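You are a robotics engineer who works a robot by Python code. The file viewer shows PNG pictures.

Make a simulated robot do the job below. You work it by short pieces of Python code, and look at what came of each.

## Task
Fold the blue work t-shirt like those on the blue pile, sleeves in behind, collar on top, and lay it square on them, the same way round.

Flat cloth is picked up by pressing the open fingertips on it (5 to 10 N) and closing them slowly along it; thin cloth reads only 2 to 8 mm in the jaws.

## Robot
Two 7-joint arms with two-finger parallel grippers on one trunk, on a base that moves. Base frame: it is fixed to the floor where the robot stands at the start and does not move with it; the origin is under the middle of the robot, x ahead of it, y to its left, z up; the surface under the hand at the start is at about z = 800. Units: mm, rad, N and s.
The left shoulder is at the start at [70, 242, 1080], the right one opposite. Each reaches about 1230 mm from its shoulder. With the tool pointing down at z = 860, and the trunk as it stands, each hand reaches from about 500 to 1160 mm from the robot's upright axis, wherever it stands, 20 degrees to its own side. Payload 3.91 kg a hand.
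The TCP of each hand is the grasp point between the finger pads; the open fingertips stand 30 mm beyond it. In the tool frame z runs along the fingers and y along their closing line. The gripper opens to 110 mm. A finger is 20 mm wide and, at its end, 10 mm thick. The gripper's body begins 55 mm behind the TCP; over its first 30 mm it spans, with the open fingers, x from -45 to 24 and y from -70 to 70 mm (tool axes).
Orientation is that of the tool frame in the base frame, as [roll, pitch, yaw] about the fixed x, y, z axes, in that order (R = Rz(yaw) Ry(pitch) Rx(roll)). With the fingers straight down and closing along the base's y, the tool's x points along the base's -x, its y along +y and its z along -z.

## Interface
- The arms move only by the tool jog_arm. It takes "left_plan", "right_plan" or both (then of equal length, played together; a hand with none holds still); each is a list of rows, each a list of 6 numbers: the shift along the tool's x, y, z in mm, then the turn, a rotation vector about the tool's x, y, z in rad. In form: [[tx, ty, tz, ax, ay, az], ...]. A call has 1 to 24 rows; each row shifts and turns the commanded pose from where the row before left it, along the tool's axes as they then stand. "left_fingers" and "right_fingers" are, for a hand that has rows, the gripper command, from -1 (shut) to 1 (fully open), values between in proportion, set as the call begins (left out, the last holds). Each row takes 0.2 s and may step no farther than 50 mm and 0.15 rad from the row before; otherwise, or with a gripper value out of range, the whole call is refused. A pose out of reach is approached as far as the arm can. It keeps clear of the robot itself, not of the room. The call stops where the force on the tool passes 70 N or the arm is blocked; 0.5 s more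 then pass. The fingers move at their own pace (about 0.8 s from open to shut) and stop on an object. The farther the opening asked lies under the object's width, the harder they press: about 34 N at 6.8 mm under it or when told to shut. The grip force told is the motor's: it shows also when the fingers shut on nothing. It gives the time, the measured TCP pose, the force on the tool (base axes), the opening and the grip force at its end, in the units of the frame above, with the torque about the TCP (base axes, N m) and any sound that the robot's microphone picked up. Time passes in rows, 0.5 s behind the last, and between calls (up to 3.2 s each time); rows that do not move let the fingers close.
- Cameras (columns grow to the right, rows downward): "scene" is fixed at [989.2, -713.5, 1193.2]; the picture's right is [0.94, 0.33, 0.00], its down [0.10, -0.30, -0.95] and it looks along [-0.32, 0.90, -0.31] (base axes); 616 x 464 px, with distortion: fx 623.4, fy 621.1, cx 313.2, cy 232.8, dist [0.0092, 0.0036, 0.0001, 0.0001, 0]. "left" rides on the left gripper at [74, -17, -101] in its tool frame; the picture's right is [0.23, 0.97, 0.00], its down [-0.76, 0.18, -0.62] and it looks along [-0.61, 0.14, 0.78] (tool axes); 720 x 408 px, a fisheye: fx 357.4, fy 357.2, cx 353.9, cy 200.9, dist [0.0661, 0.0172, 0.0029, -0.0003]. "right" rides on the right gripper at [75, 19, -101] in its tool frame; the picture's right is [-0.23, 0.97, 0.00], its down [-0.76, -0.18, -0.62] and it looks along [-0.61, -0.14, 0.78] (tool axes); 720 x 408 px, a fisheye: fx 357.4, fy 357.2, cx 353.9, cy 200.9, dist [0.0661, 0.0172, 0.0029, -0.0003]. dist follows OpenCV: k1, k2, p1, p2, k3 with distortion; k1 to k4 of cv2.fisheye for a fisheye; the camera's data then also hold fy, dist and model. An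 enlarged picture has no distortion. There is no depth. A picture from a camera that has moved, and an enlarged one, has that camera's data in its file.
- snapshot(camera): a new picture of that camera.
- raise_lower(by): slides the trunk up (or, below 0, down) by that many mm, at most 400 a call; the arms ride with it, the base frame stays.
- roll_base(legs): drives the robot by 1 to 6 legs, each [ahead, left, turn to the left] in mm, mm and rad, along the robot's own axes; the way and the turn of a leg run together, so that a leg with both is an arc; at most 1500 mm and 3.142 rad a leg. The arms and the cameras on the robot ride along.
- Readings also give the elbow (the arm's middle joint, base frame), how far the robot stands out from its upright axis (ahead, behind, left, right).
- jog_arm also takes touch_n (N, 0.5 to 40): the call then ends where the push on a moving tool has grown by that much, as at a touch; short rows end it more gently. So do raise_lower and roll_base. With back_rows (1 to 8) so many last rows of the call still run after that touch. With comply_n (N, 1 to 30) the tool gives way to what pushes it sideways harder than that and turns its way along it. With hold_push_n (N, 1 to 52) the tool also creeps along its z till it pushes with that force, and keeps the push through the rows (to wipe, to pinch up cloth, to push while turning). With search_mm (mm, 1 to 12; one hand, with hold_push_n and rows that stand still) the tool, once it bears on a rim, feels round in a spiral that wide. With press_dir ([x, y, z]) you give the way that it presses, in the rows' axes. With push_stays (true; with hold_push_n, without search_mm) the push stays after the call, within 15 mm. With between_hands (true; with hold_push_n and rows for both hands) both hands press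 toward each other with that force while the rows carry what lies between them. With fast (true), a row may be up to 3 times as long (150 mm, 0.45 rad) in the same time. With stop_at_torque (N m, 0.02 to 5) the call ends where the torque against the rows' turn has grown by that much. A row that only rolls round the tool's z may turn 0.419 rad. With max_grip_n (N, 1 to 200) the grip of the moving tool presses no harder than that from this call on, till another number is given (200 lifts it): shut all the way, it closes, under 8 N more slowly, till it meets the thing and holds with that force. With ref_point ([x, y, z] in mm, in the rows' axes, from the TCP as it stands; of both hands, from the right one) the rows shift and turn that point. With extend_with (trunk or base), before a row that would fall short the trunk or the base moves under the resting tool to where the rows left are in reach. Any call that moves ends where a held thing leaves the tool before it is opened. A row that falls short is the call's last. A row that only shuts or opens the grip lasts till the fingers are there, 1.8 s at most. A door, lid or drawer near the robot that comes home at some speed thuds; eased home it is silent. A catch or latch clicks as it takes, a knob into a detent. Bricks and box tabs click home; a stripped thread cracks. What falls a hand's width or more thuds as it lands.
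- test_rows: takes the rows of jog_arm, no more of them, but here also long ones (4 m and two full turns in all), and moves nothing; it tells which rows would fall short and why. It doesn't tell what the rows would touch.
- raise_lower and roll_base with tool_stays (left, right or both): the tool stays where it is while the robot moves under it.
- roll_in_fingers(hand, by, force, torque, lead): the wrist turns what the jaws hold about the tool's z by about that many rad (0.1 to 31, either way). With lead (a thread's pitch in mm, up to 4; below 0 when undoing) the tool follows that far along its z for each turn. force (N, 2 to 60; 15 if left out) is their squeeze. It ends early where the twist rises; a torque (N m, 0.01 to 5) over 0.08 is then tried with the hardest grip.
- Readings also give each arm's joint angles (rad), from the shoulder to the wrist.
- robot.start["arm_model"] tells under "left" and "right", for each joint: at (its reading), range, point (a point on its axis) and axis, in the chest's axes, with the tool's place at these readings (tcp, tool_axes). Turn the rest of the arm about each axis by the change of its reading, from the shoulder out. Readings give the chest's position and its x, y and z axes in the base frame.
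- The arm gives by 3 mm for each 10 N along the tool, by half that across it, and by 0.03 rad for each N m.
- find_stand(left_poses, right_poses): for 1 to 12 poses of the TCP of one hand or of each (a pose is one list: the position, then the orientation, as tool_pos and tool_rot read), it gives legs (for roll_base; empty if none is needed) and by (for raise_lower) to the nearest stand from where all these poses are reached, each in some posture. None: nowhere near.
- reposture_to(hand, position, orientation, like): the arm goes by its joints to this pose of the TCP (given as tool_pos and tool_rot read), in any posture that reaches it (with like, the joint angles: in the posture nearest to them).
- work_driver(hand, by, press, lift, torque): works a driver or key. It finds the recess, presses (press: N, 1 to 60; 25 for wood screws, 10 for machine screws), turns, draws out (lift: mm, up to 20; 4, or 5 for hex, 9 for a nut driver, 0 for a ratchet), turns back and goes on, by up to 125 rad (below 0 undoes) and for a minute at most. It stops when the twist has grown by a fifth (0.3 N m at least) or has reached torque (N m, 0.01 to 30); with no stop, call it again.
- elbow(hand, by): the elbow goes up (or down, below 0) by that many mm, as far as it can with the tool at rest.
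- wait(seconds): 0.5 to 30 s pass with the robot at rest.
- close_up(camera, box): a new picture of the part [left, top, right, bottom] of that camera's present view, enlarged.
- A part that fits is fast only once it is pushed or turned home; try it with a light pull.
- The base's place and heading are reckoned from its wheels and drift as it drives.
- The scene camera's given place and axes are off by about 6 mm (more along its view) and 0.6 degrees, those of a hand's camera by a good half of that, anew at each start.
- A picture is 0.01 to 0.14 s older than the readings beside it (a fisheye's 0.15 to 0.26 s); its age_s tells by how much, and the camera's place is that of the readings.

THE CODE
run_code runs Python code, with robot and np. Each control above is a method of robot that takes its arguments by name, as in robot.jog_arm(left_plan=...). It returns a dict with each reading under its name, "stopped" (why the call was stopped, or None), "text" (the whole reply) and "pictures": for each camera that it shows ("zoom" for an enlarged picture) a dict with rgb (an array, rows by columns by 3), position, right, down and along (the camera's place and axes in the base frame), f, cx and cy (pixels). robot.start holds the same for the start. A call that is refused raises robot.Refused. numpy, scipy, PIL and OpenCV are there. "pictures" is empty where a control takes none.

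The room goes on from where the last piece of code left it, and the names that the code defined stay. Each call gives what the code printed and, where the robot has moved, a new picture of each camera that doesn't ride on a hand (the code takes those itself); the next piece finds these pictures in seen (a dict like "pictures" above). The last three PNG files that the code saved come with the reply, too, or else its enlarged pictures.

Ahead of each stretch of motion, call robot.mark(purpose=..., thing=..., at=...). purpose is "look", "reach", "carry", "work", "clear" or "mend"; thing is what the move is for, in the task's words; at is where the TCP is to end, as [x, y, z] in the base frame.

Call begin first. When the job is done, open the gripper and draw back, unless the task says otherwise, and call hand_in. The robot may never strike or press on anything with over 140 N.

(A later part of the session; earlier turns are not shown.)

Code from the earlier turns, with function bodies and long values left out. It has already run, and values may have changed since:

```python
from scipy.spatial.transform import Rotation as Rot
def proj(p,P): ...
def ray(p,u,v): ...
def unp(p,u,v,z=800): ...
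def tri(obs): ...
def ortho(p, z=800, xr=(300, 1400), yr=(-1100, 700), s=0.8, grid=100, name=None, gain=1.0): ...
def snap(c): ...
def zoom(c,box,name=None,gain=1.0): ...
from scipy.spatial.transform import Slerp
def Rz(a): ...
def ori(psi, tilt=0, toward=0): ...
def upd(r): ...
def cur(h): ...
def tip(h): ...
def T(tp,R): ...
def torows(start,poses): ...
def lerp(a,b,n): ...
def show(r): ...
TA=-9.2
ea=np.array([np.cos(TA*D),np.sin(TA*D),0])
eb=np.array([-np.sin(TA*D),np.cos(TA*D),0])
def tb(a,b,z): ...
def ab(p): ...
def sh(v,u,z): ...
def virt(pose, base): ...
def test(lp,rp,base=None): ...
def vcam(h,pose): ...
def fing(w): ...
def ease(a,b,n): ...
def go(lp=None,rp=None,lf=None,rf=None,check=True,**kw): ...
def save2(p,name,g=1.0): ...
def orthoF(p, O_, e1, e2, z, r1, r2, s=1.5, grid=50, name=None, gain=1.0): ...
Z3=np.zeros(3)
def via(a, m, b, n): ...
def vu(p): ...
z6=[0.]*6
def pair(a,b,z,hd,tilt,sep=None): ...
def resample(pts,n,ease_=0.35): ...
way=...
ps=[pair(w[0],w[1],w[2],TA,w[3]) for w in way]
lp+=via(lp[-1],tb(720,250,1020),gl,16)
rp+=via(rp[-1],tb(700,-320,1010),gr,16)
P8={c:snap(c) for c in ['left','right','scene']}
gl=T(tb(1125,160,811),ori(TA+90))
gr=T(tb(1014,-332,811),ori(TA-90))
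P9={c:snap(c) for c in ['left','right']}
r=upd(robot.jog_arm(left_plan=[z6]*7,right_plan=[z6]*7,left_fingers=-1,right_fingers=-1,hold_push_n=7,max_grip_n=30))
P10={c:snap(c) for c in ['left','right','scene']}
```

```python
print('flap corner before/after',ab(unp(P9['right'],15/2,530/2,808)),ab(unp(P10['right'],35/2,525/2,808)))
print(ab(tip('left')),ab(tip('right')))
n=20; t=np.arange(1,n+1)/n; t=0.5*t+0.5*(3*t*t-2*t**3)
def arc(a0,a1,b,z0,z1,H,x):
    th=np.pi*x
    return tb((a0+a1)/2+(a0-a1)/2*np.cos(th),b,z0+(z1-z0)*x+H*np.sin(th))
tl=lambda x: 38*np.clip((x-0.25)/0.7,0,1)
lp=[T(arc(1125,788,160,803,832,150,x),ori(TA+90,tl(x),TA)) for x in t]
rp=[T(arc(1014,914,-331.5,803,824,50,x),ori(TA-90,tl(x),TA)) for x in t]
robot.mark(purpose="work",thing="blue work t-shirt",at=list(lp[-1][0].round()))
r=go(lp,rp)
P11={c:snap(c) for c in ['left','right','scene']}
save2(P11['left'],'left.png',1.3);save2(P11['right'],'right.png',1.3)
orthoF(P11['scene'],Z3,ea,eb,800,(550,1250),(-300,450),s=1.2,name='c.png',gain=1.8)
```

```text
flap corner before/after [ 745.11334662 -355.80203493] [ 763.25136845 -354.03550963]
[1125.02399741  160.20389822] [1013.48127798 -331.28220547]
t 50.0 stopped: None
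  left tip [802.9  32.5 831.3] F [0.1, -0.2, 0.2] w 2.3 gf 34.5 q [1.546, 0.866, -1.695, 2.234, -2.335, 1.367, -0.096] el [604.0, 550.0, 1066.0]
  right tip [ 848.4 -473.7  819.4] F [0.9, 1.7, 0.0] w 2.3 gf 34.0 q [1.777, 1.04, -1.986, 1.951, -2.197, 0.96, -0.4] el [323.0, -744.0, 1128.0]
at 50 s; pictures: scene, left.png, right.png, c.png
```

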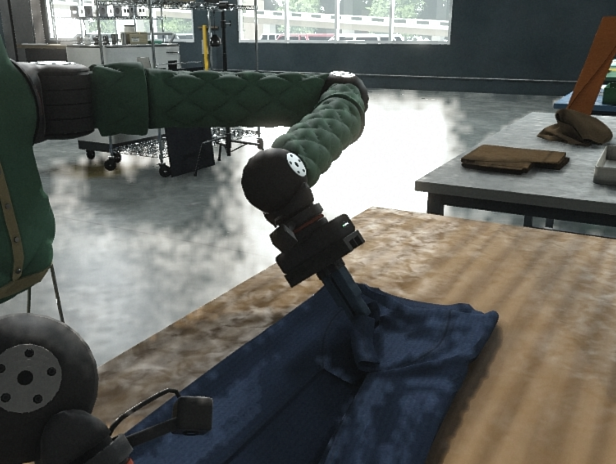

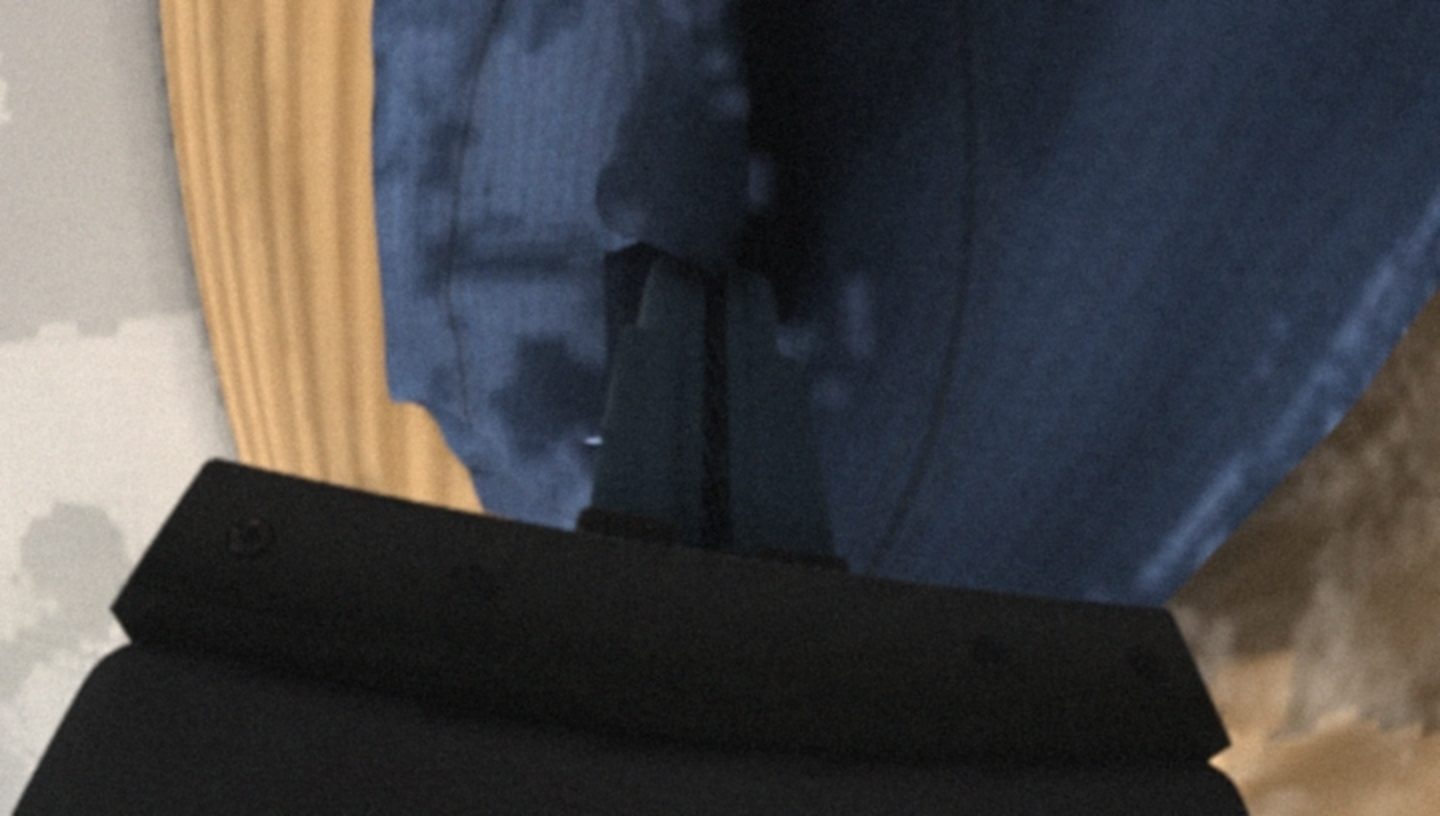

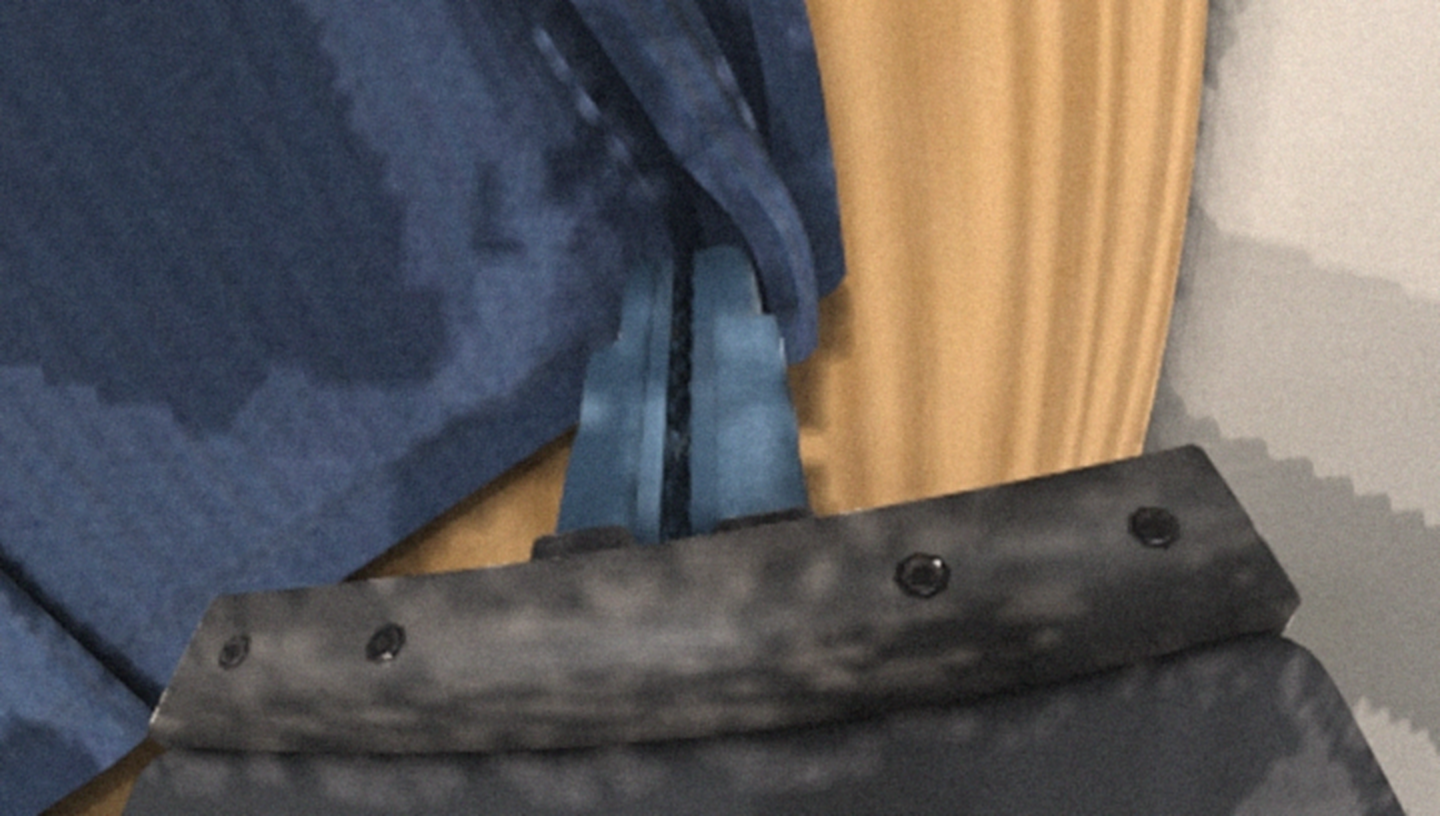

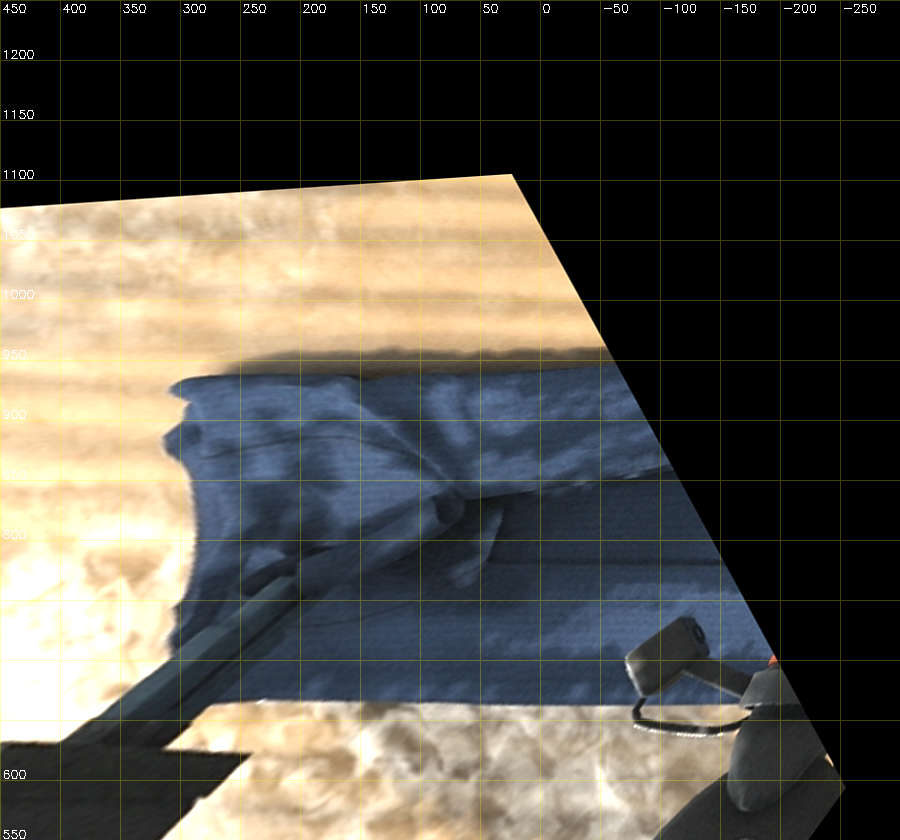

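```python
for z in (806,812):
    print(z,'hem fold',ab(unp(P11['right'],845/2,272/2,z)).round(),ab(unp(P11['right'],810/2,10/2,z)).round(),'flap1',ab(unp(P11['right'],150/2,705/2,z)).round())
    print(z,'shoulder fold2',ab(unp(P11['left'],390/2,398/2,z)).round(),ab(unp(P11['left'],374/2,10/2,z)).round(),'fold1',ab(unp(P11['left'],1180/2,600/2,z)).round(),ab(unp(P11['left'],1436/2,295/2,z)).round())
zs=zoom('scene',[230,250,530,464],'z1.png',2.2)
```

```text
806 hem fold [ 969. -357.] [ 971. -286.] flap1 [ 770. -351.]
806 shoulder fold2 [957. 317.] [967. 141.] fold1 [668. 177.] [668.  97.]
812 hem fold [ 964. -353.] [ 966. -284.] flap1 [ 774. -347.]
812 shoulder fold2 [947. 307.] [956. 139.] fold1 [670. 173.] [670.  96.]
at 50 s; pictures: z1.png
```

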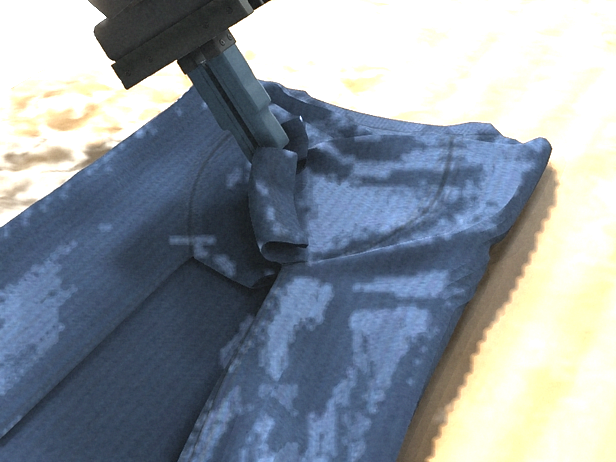

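```python
gl=T(tb(789,160,827),ori(TA+90,38,TA)); gr=T(tb(897,-331.5,820),ori(TA-90,38,TA))
r=go(ease(cur('left'),gl,4),ease(cur('right'),gr,4))
robot.mark(purpose="clear",thing="blue work t-shirt",at=list(T(tb(735,160,905),ori(TA+90,25,TA))[0].round()))
off=[(0,1,38),(0,3,38),(-2,6,38),(-8,12,38),(-18,22,36),(-30,38,33),(-42,58,29),(-50,80,25),(-54,100,20)]
lp=[T(tb(789+d,160,827+h),ori(TA+90,t_,TA)) for d,h,t_ in off]
rp=[T(tb(897+d,-331.5,820+h),ori(TA-90,t_,TA)) for d,h,t_ in off]
r=go(lp,rp,lf=40,rf=40)
P12={c:snap(c) for c in ['left','right','scene']}
save2(P12['left'],'left.png',1.3);save2(P12['right'],'right.png',1.3)
zs=zoom('scene',[130,200,530,464],'z1.png',2.2)
```

```text
t 51.9 stopped: None
  left tip [803.9  32.1 827.4] F [-0.2, 0.1, 0.1] w 2.3 gf 33.9 q [1.538, 0.866, -1.696, 2.234, -2.354, 1.361, -0.089] el [604.0, 550.0, 1063.0]
  right tip [ 832.4 -470.9  821.1] F [0.9, 1.1, -0.1] w 2.3 gf 34.3 q [1.775, 1.066, -1.981, 1.991, -2.213, 0.97, -0.386] el [311.0, -750.0, 1125.0]
t 54.4 stopped: None
  left tip [750.6  39.5 926.5] F [0.1, 0.0, 0.0] w 40.3 gf 0.1 q [1.686, 0.866, -1.574, 2.229, -1.817, 1.515, -0.208] el [602.0, 550.0, 1124.0]
  right tip [ 779.4 -462.1  920.5] F [1.1, 1.0, -0.1] w 40.3 gf 0.0 q [1.948, 1.07, -1.929, 1.984, -1.705, 1.255, -0.632] el [297.0, -749.0, 1175.0]
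at 54 s; pictures: scene, left.png, right.png, z1.png
```

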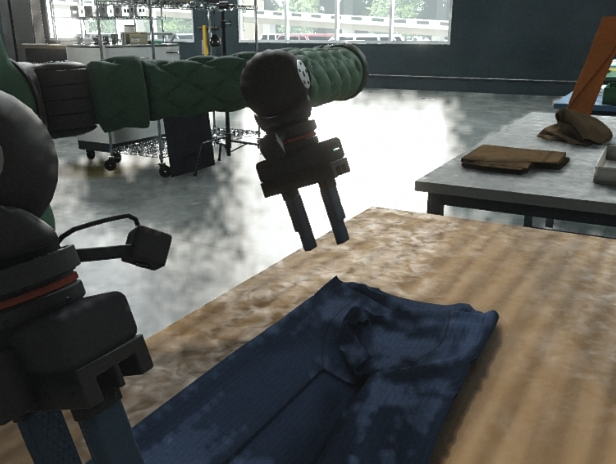

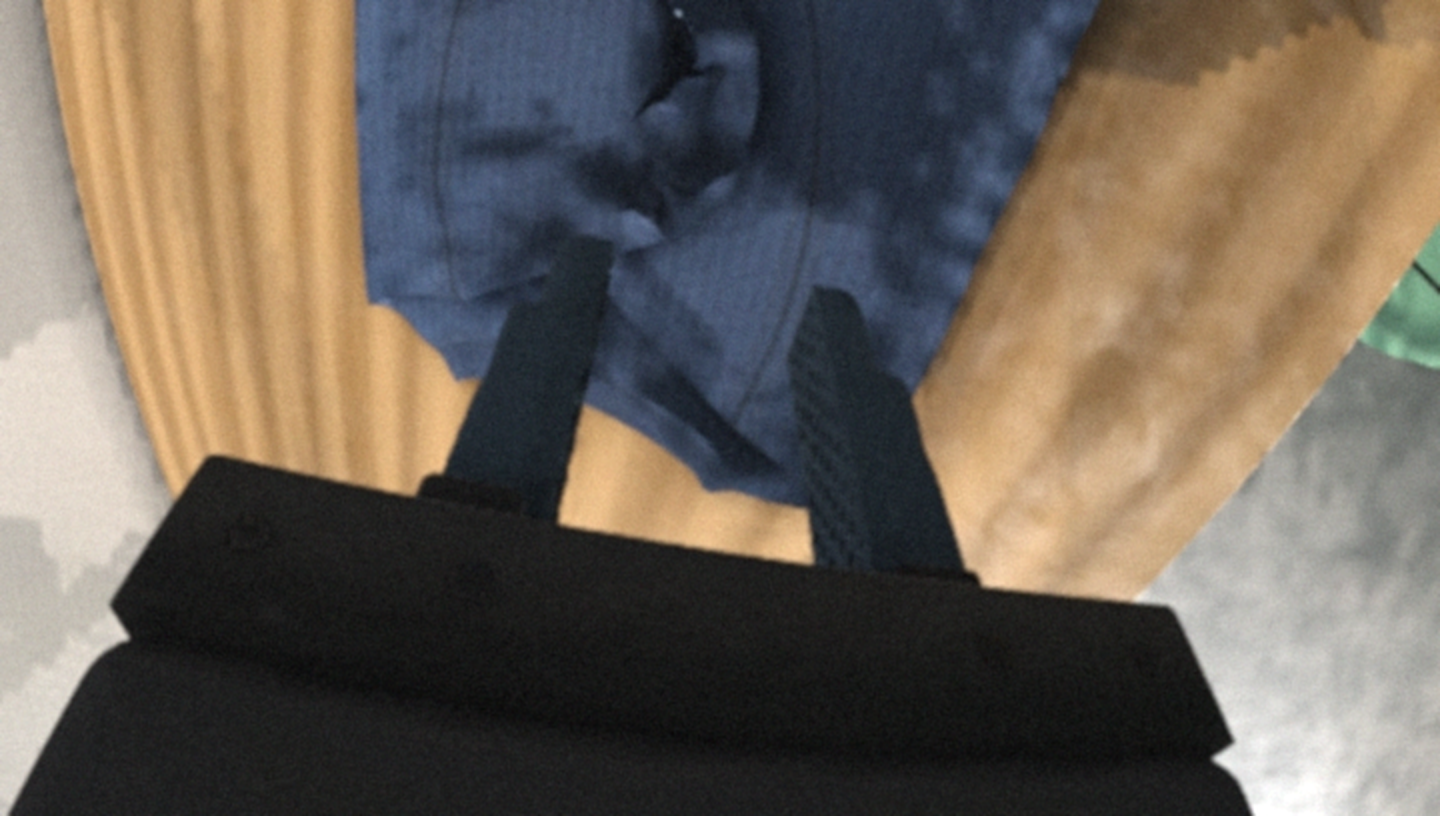

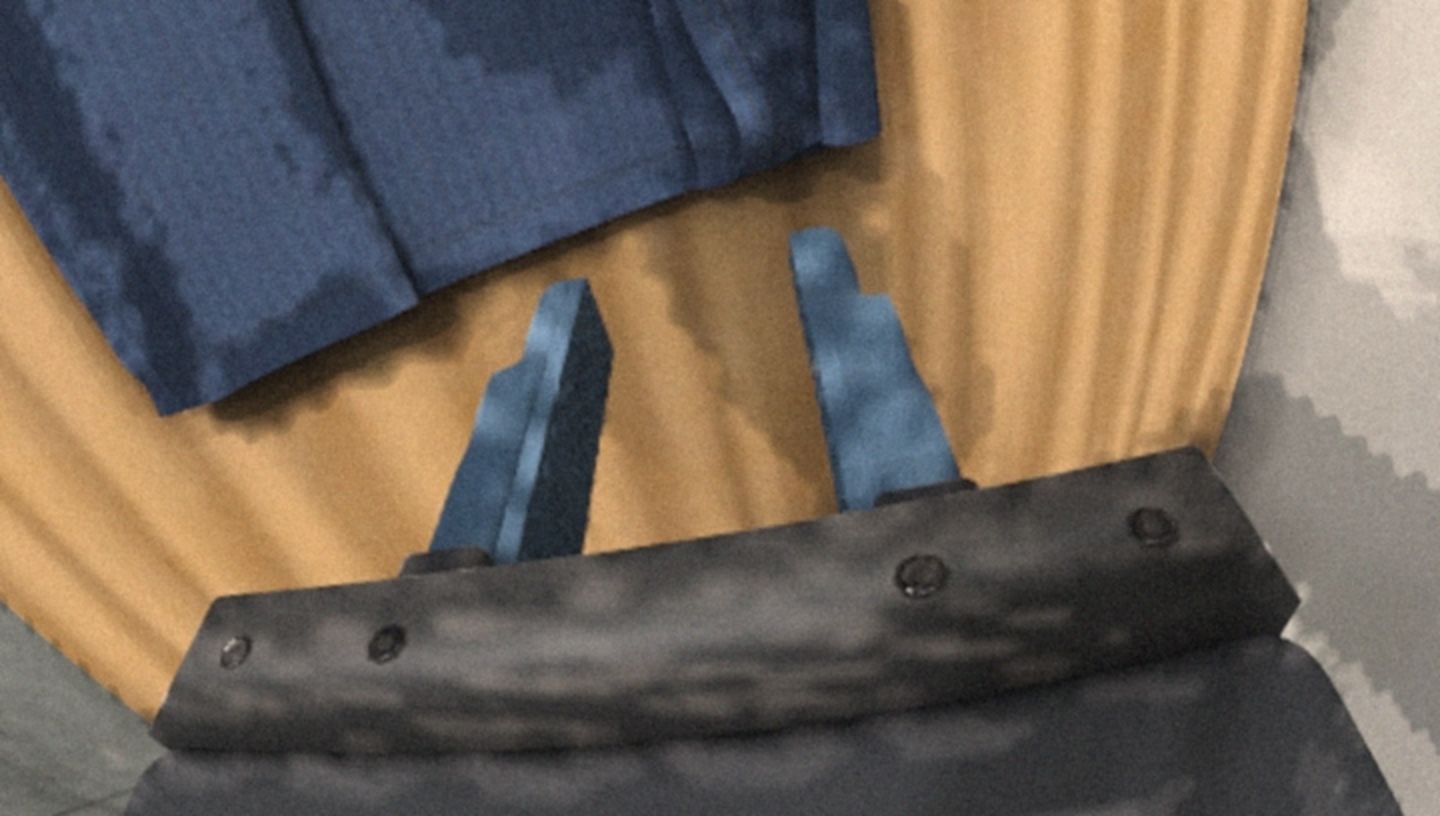

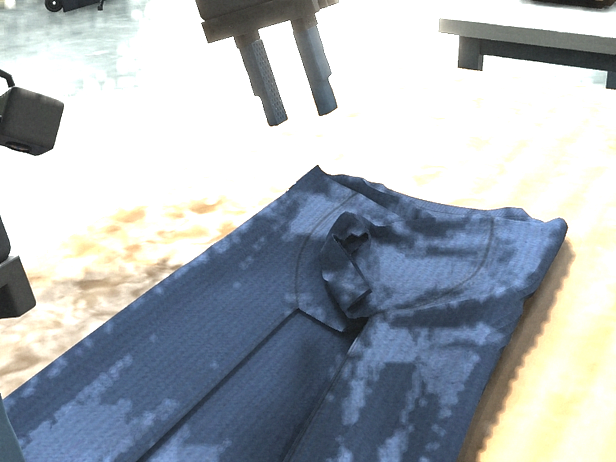

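```python
zs=zoom('scene',[300,290,410,400],'z1.png',2.6)
zl=zoom('left',[240,0,420,150],'z2.png',1.9)
zr=zoom('right',[290,0,470,130],'z3.png',1.9)
```

```text
at 54 s; pictures: z1.png, z2.png, z3.png
```

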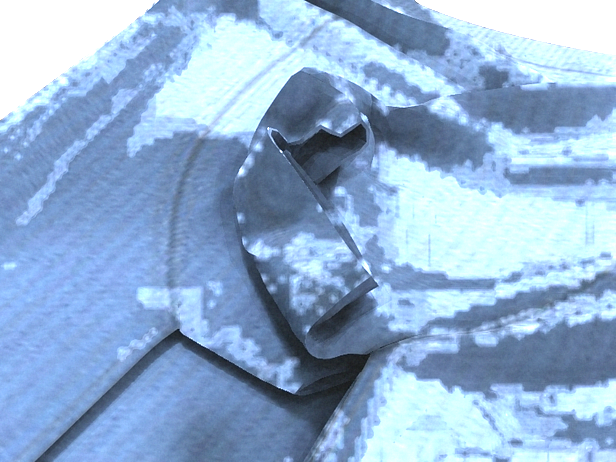

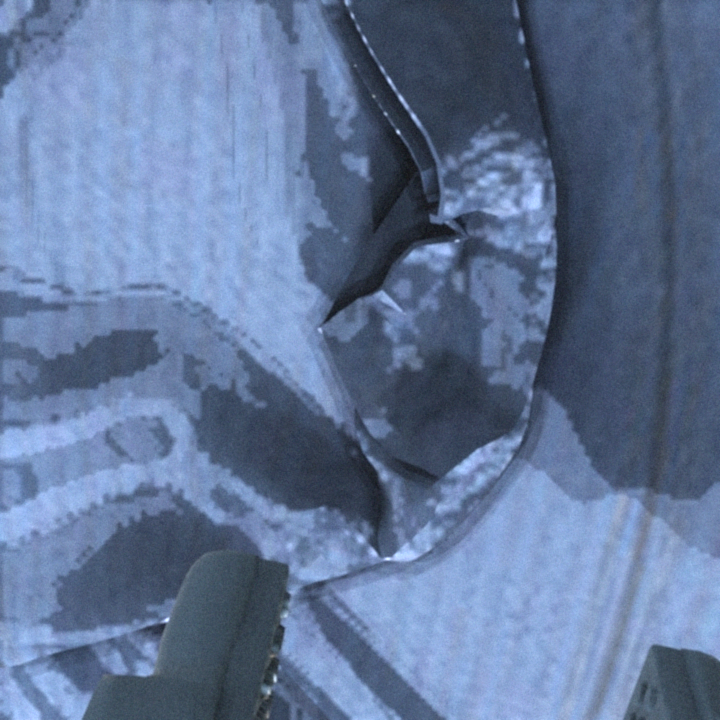

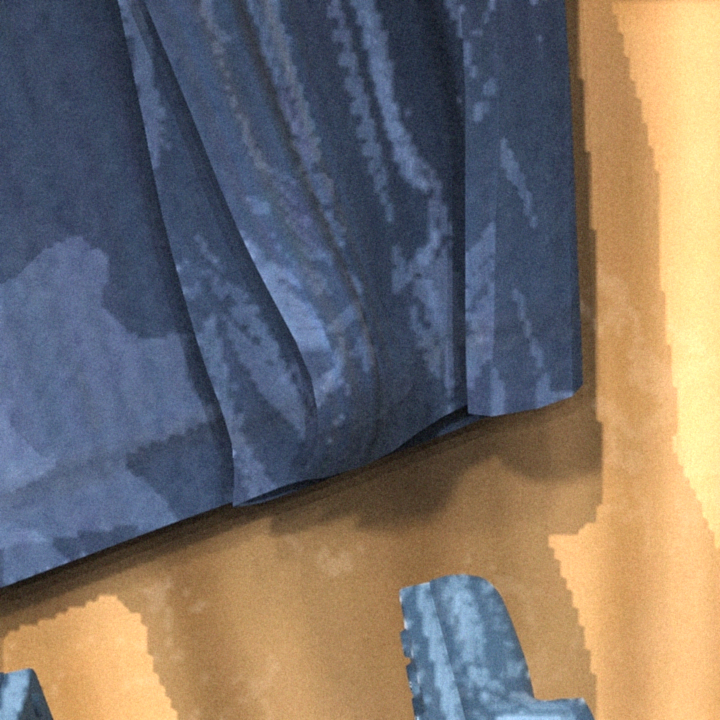

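```python
def tab(X): return np.r_[ab(X),X[2]].round(1)
for nm,o in dict(A=[(zs,366,135),(zl,320,330)],B=[(zs,275,130),(zl,465,232)],notch=[(zs,340,136),(zl,380,292)]).items():
    X,e=tri(o); print(nm,tab(X),e)
for z in (815,825):
    print(z,'C',tab(unp(zs,378,285,z)),'roll low end',tab(unp(zs,315,355,z)),'armpit',tab(unp(zs,370,355,z)))
# scene camera check on the left fingertips
p,R=cur('left')
print([proj(P12['scene'],p+R@np.array([0,s*25,30])).round(1) for s in (-1,1)])
orthoF(P12['right'],Z3,ea,eb,810,(620,1020),(-420,-200),s=2.2,name='a.png',gain=1.8)
orthoF(P12['left'],Z3,ea,eb,815,(620,1020),(80,360),s=2.2,name='b.png',gain=1.8)
```

```text
A [797.4 159.4 818.8] [array([15.7, -9. ]), array([ 27.7, -12.7])]
B [774.  135.2 823.7] [array([ 9.1, -3.9]), array([16.9, -7.1])]
notch [789.4 151.1 818.5] [array([ 8.4, -4.3]), array([14.9, -6.5])]
815 C [834.3  71.8 815. ] roll low end [834.3  28.5 815. ] armpit [847.5  35.7 815. ]
825 C [841.   55.4 825. ] roll low end [841.1  13.3 825. ] armpit [854.   20.3 825. ]
[array([347.6, 233.9]), array([316.2, 240.8])]
at 54 s; pictures: a.png, b.png
```

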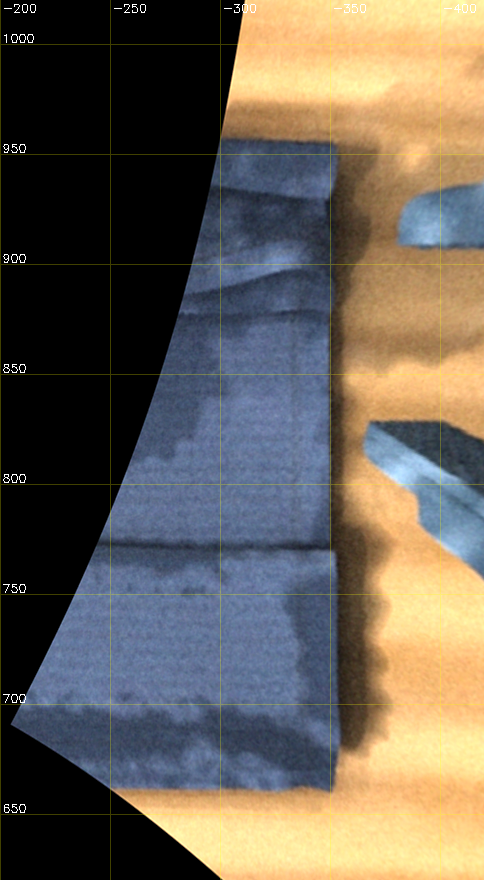

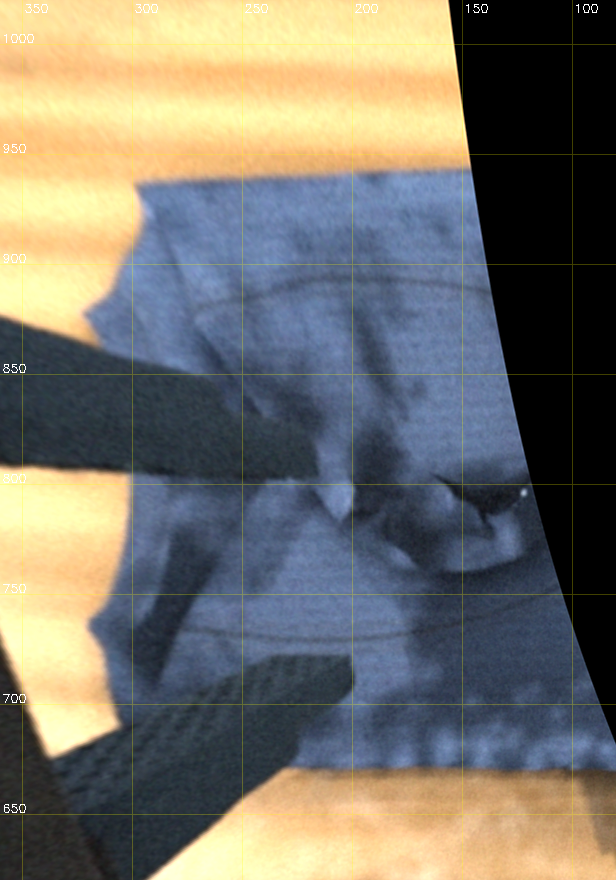

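```python
from scipy.optimize import least_squares
zf=zoom('scene',[290,210,370,270],'z1.png',2.0)
p,R=cur('left')
pts=[]
for s in (-1,1):
    for x in (-10,10):
        for y in (20.15,30):
            q=p+R@np.array([x,s*y,30]); pts.append(q); print(s,x,y,proj(zf,q).round())
```

```text
-1 -10 20.15 [444. 173.]
-1 -10 30 [493. 162.]
-1 10 20.15 [393. 205.]
-1 10 30 [443. 194.]
1 -10 20.15 [251. 216.]
1 -10 30 [206. 226.]
1 10 20.15 [198. 248.]
1 10 30 [152. 259.]
at 54 s; pictures: z1.png
```

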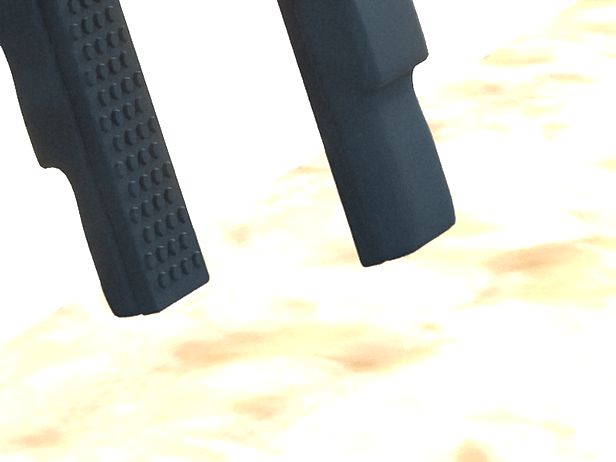

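```python
def fixs(p):
    q=dict(p); k=p['f']/623.4; q['cx']=p['cx']-4.8*k; q['cy']=p['cy']+8.3*k; return q
zs_=fixs(zs)
for nm,o in dict(A=[(zs_,366,135),(zl,320,330)],B=[(zs_,275,130),(zl,465,232)],notch=[(zs_,340,136),(zl,380,292)]).items():
    X,e=tri(o); print(nm,tab(X),e)
S12=fixs(P12['scene'])
print('far shoulder corner',[ (tab(X),e) for X,e in [tri([(S12,496,312),(P12['left'],370/2,302/2)])]])
print('far neck',[ (tab(X),e) for X,e in [tri([(S12,468,303),(P12['left'],459/2,380/2)])]])
for z in (815,825):
    print(z,'C',tab(unp(zs_,378,285,z)),'roll low end',tab(unp(zs_,315,355,z)),'armpit',tab(unp(zs_,370,355,z)))
orthoF(S12,Z3,ea,eb,812,(600,1020),(-200,380),s=2,name='c.png',gain=2.2)
```

```text
A [798.5 160.2 828. ] [array([ 0.7, -0.5]), array([ 1.2, -0.5])]
B [775.3 136.1 833.7] [array([-5.6,  2.1]), array([-10.7,   4.3])]
notch [790.6 151.8 828.1] [array([-6.6,  3.1]), array([-12.,   5.])]
far shoulder corner [(array([935.4, 298.4, 816. ]), [array([-0.6,  0.7]), array([-1.1,  0.7])])]
far neck [(array([885.6, 335.1, 804.2]), [array([-1. ,  1.2]), array([-1.9,  1.3])])]
815 C [831.3  93.3 815. ] roll low end [831.5  48.  815. ] armpit [845.1  55.3 815. ]
825 C [838.2  76.4 825. ] roll low end [838.4  32.2 825. ] armpit [851.6  39.4 825. ]
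at 54 s; pictures: c.png
```

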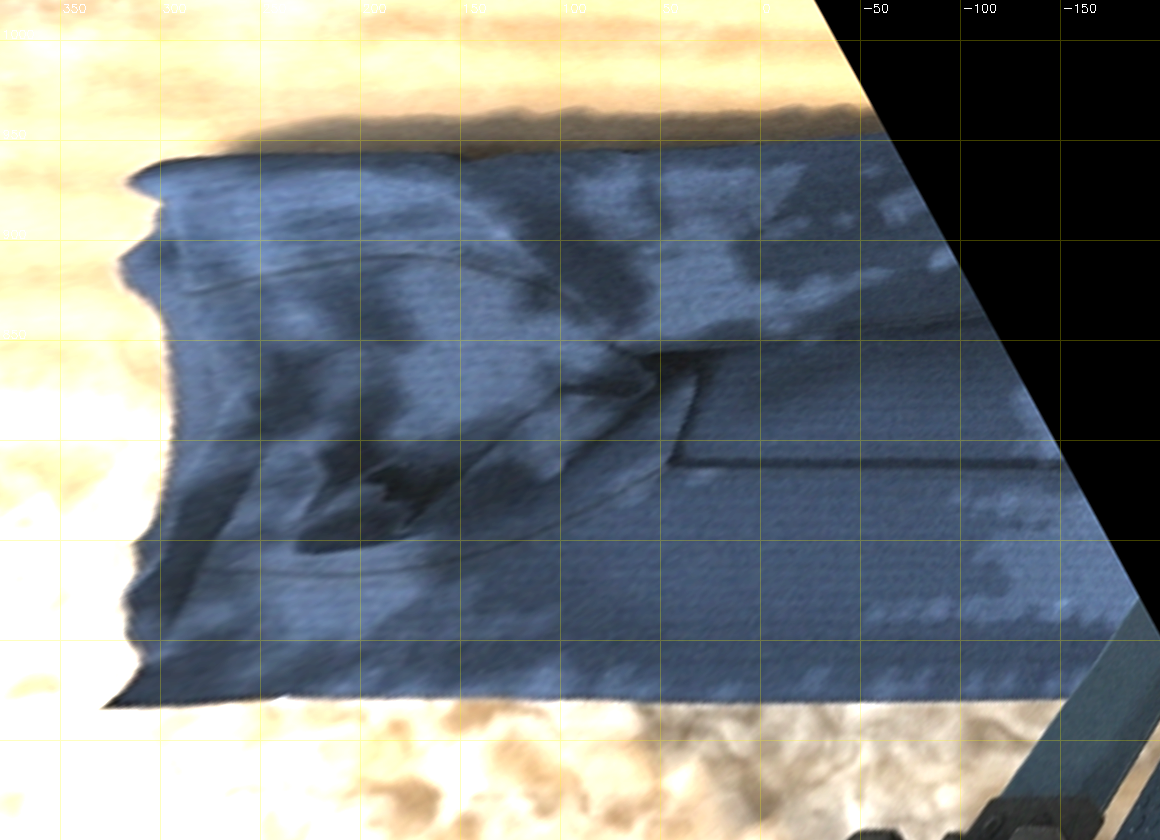

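```python
Rb=ori(TA+30)
s=np.array([-0.87,-0.5]); c0=np.array([841,144.])
g0=T(tb(*c0,819.5),Rb)
lp=via(cur('left'),T(tb(870,160,900),Rb)[0],g0,11)
for d in (8,19,31,44,57,70,83,95,106): lp.append(T(tb(*(c0+s*d),819.5-min(d,60)/60*2),Rb))
for d,z in ((116,822),(122,836),(124,860),(124,890)): lp.append(T(tb(*(c0+s*d),z),Rb))
robot.mark(purpose="work",thing="sleeve of the blue work t-shirt",at=list(lp[-1][0].round()))
r=go(lp,None,lf=55)
P13={c:snap(c) for c in ['left','right','scene']}
zs=zoom('scene',[230,250,510,460],'z1.png',2.3)
save2(P13['left'],'left.png',1.5)
```

```text
t 59.6 stopped: None
  left tip [736.8 -36.  890.7] F [-0.5, 0.0, -0.1] w 55.4 gf 0.0 q [1.672, 0.677, -1.607, 2.026, -1.496, 1.555, -1.278] el [656.0, 463.0, 1120.0]
  right tip [ 779.3 -461.9  920.4] F [0.9, 1.2, -0.2] w 40.3 gf 0.0 q [1.963, 1.066, -1.941, 1.984, -1.698, 1.255, -0.63] el [297.0, -748.0, 1175.0]
at 60 s; pictures: scene, z1.png, left.png
```

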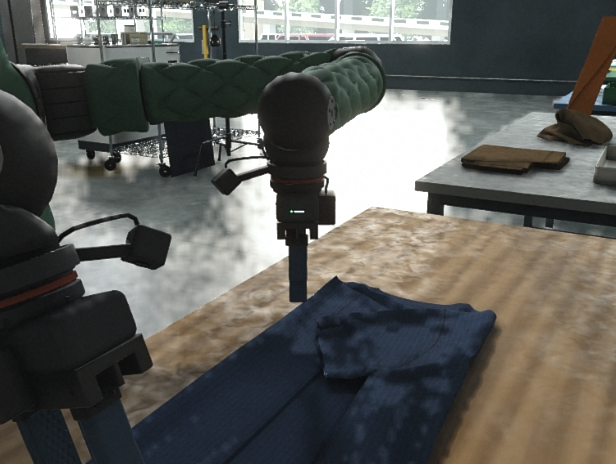

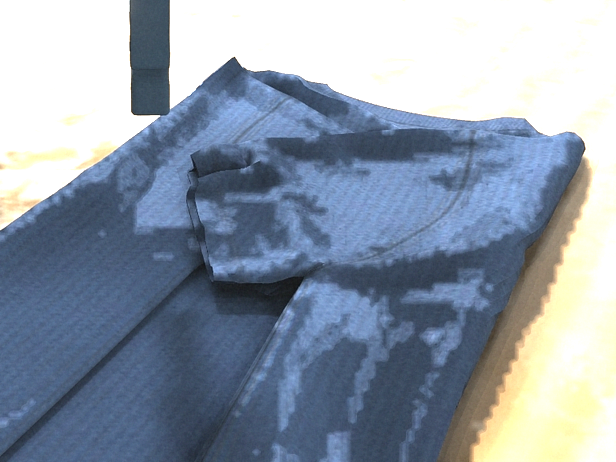

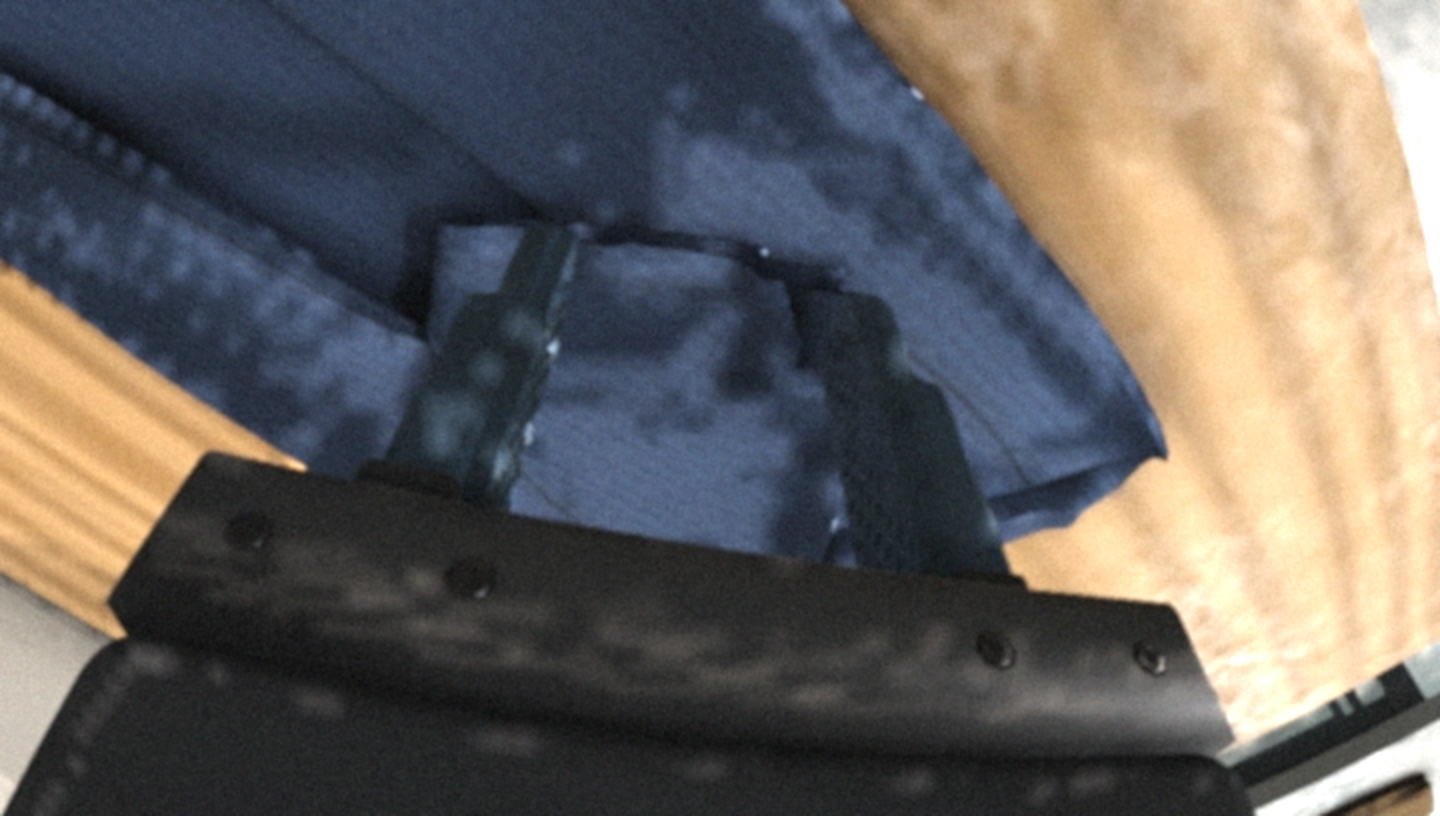

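```python
PS=TA+180
gl=T(tb(925,-318,830),ori(PS)); gr=T(tb(695,-318,830),ori(PS))
lp=via(cur('left'),tb(900,-150,990),gl,24); rp=via(cur('right'),tb(700,-335,940),gr,24)
print(np.abs(np.array(torows(cur('left'),lp))).max(0).round(2), Rot.from_matrix(cur('left')[1].T@gl[1]).as_rotvec(),Rot.from_matrix(cur('right')[1].T@gr[1]).as_rotvec())
test(lp,rp)
n=12; t=np.arange(1,n+1)/n
def arcb(a,b0,b1,z0,z1,H,x):
    th=np.pi*x
    return tb(a,(b0+b1)/2+(b0-b1)/2*np.cos(th),z0+(z1-z0)*x+H*np.sin(th))
l2=lp[2::3]+[T(arcb(925,-318,225,806,830,220,x),ori(PS)) for x in t]
r2=rp[2::3]+[T(arcb(695,-318,225,806,830,220,x),ori(PS)) for x in t]
test(l2,r2)
test(l2+[T(tb(925,310,826),ori(PS))],r2+[T(tb(695,310,826),ori(PS))])
```

```text
[24.03 20.87  8.26  0.    0.    0.16] [-1.43004982e-04 -5.33100296e-04 -2.61742966e+00] [ 0.27492165 -0.27540978  1.55498399]
every row is in reach
every row is in reach
every row is in reach
at 60 s; pictures: scene
```

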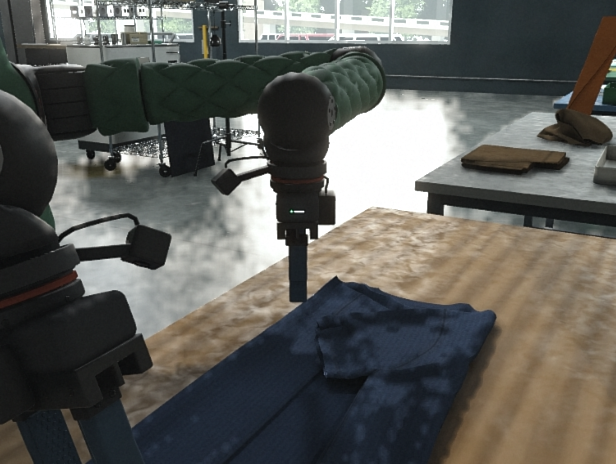

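```python
def via(a,m,b,n,lead=1.1):
    s=Slerp([0,1],Rot.from_matrix([a[1],b[1]]))
    t0=np.arange(1,n+1)/n; t=0.4*t0+0.6*(3*t0*t0-2*t0**3)
    return [((1-x)**2*a[0]+2*x*(1-x)*np.array(m,float)+x*x*b[0],s(min(1,y*lead)).as_matrix()) for x,y in zip(t,t0)]
gl=T(tb(925,-318,835),ori(PS)); gr=T(tb(695,-318,835),ori(PS))
robot.mark(purpose="reach",thing="hem of the blue work t-shirt",at=list(T(tb(925,-318,806),ori(PS))[0].round()))
lp=via(cur('left'),tb(925,-200,985),gl,21); rp=via(cur('right'),tb(680,-330,940),gr,16); rp+=[rp[-1]]*5
r=go(lp,rp,lf=44,rf=44)
P14={c:snap(c) for c in ['left','right','scene']}
save2(P14['left'],'left.png',1.5);save2(P14['right'],'right.png',1.5)
```

```text
t 64.9 stopped: None
  left tip [ 862.  -461.5  834.3] F [0.5, 0.3, 0.1] w 43.8 gf 0.1 q [1.614, -0.185, -1.689, 0.932, -1.463, 1.484, 1.103] el [668.0, 10.0, 1099.0]
  right tip [ 635.1 -424.9  835.4] F [0.6, 2.0, 0.0] w 44.4 gf 0.2 q [1.89, 1.131, -1.979, 2.164, -1.532, 1.398, 1.012] el [272.0, -762.0, 1148.0]
at 65 s; pictures: scene, left.png, right.png
```

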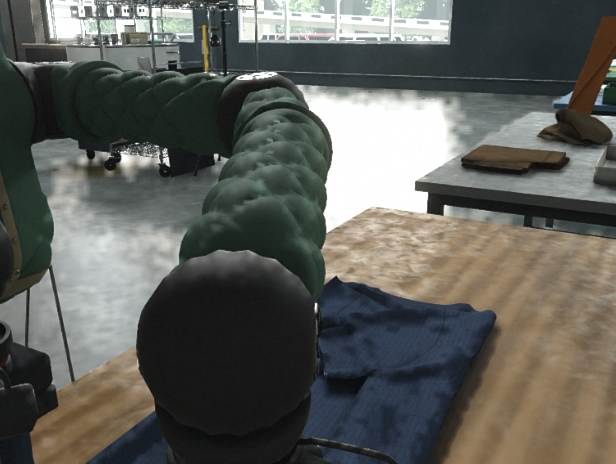

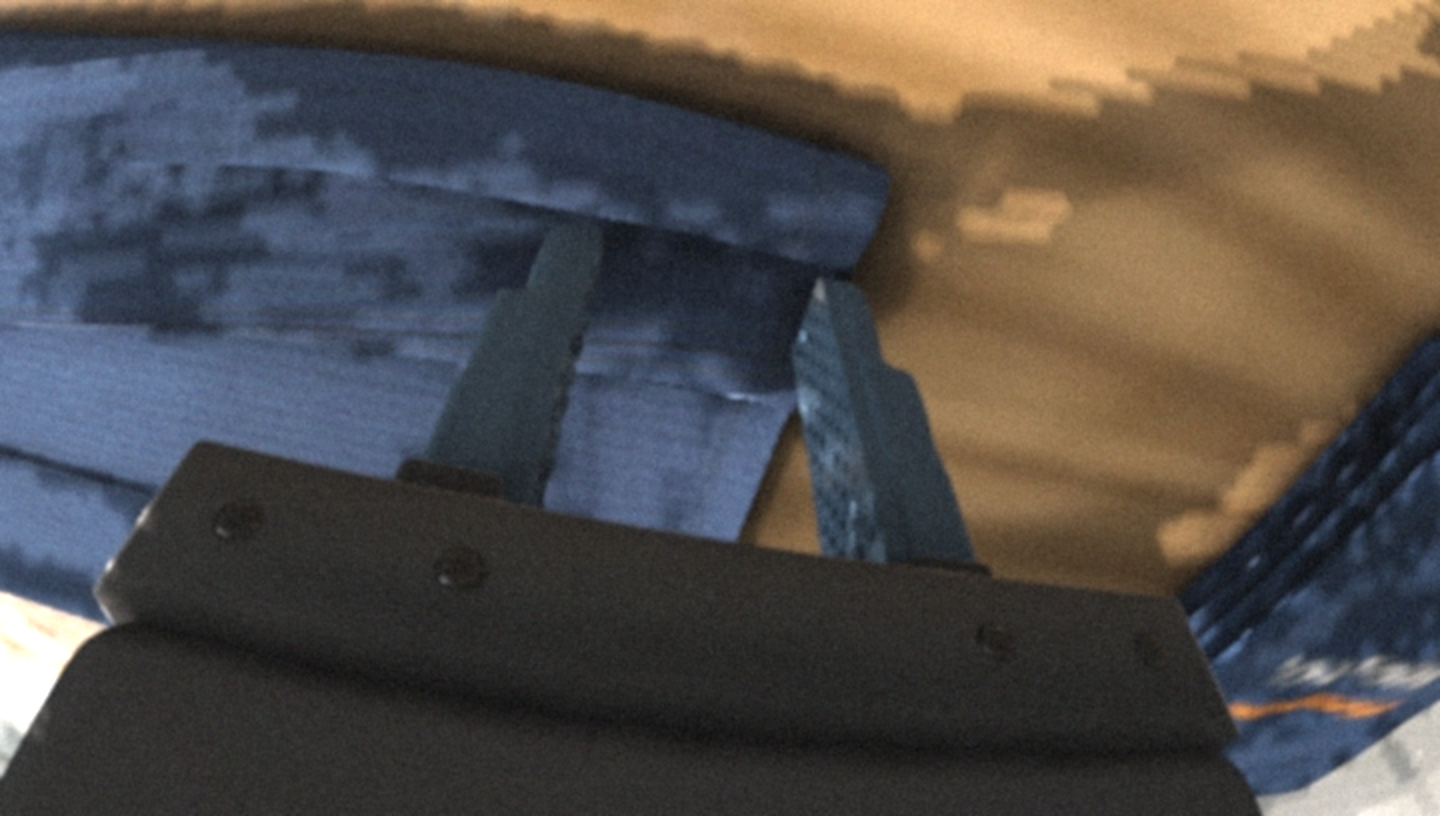

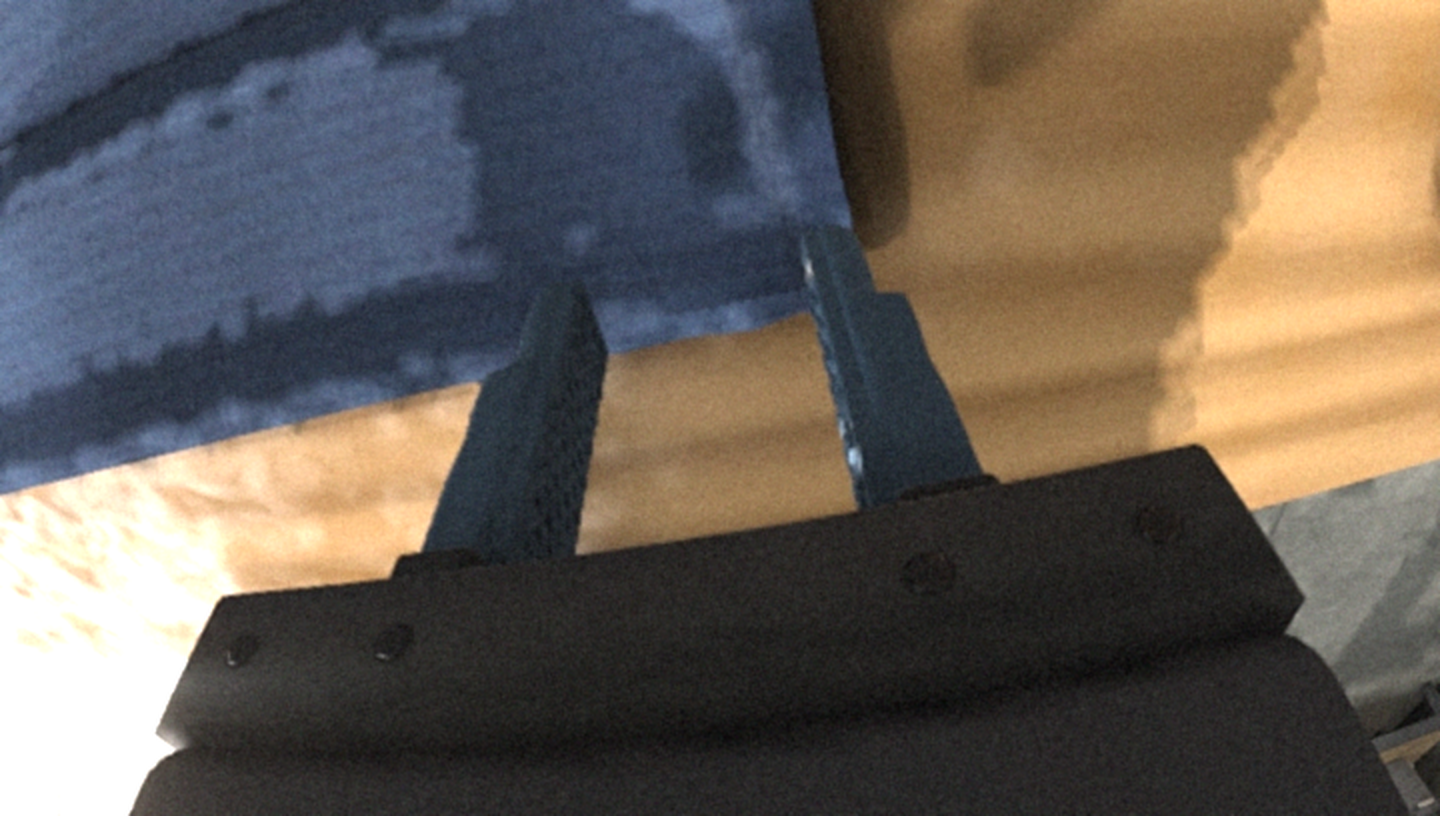

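```python
zl=zoom('left',[280,40,480,240],'z1.png',2.0)
orthoF(P14['left'],Z3,ea,eb,812,(720,1000),(-400,-50),s=2.2,name='a.png',gain=1.8)
orthoF(P14['right'],Z3,ea,eb,812,(600,800),(-400,-50),s=2.2,name='b.png',gain=1.8)
print([(tab(X),e) for X,e in [tri([(P14['left'],889/2,176/2),(P12['right'],880/2,132/2)]),tri([(P14['left'],850/2,274/2),(P12['right'],819/2,146/2)])]])
```

```text
[(array([ 952.7, -351.8,  815.1]), [array([-4. , -1.6]), array([0.7, 2.4])]), (array([ 926.6, -350.9,  814.2]), [array([-5.2, -2.2]), array([1. , 3.5])])]
at 65 s; pictures: z1.png, a.png, b.png
```

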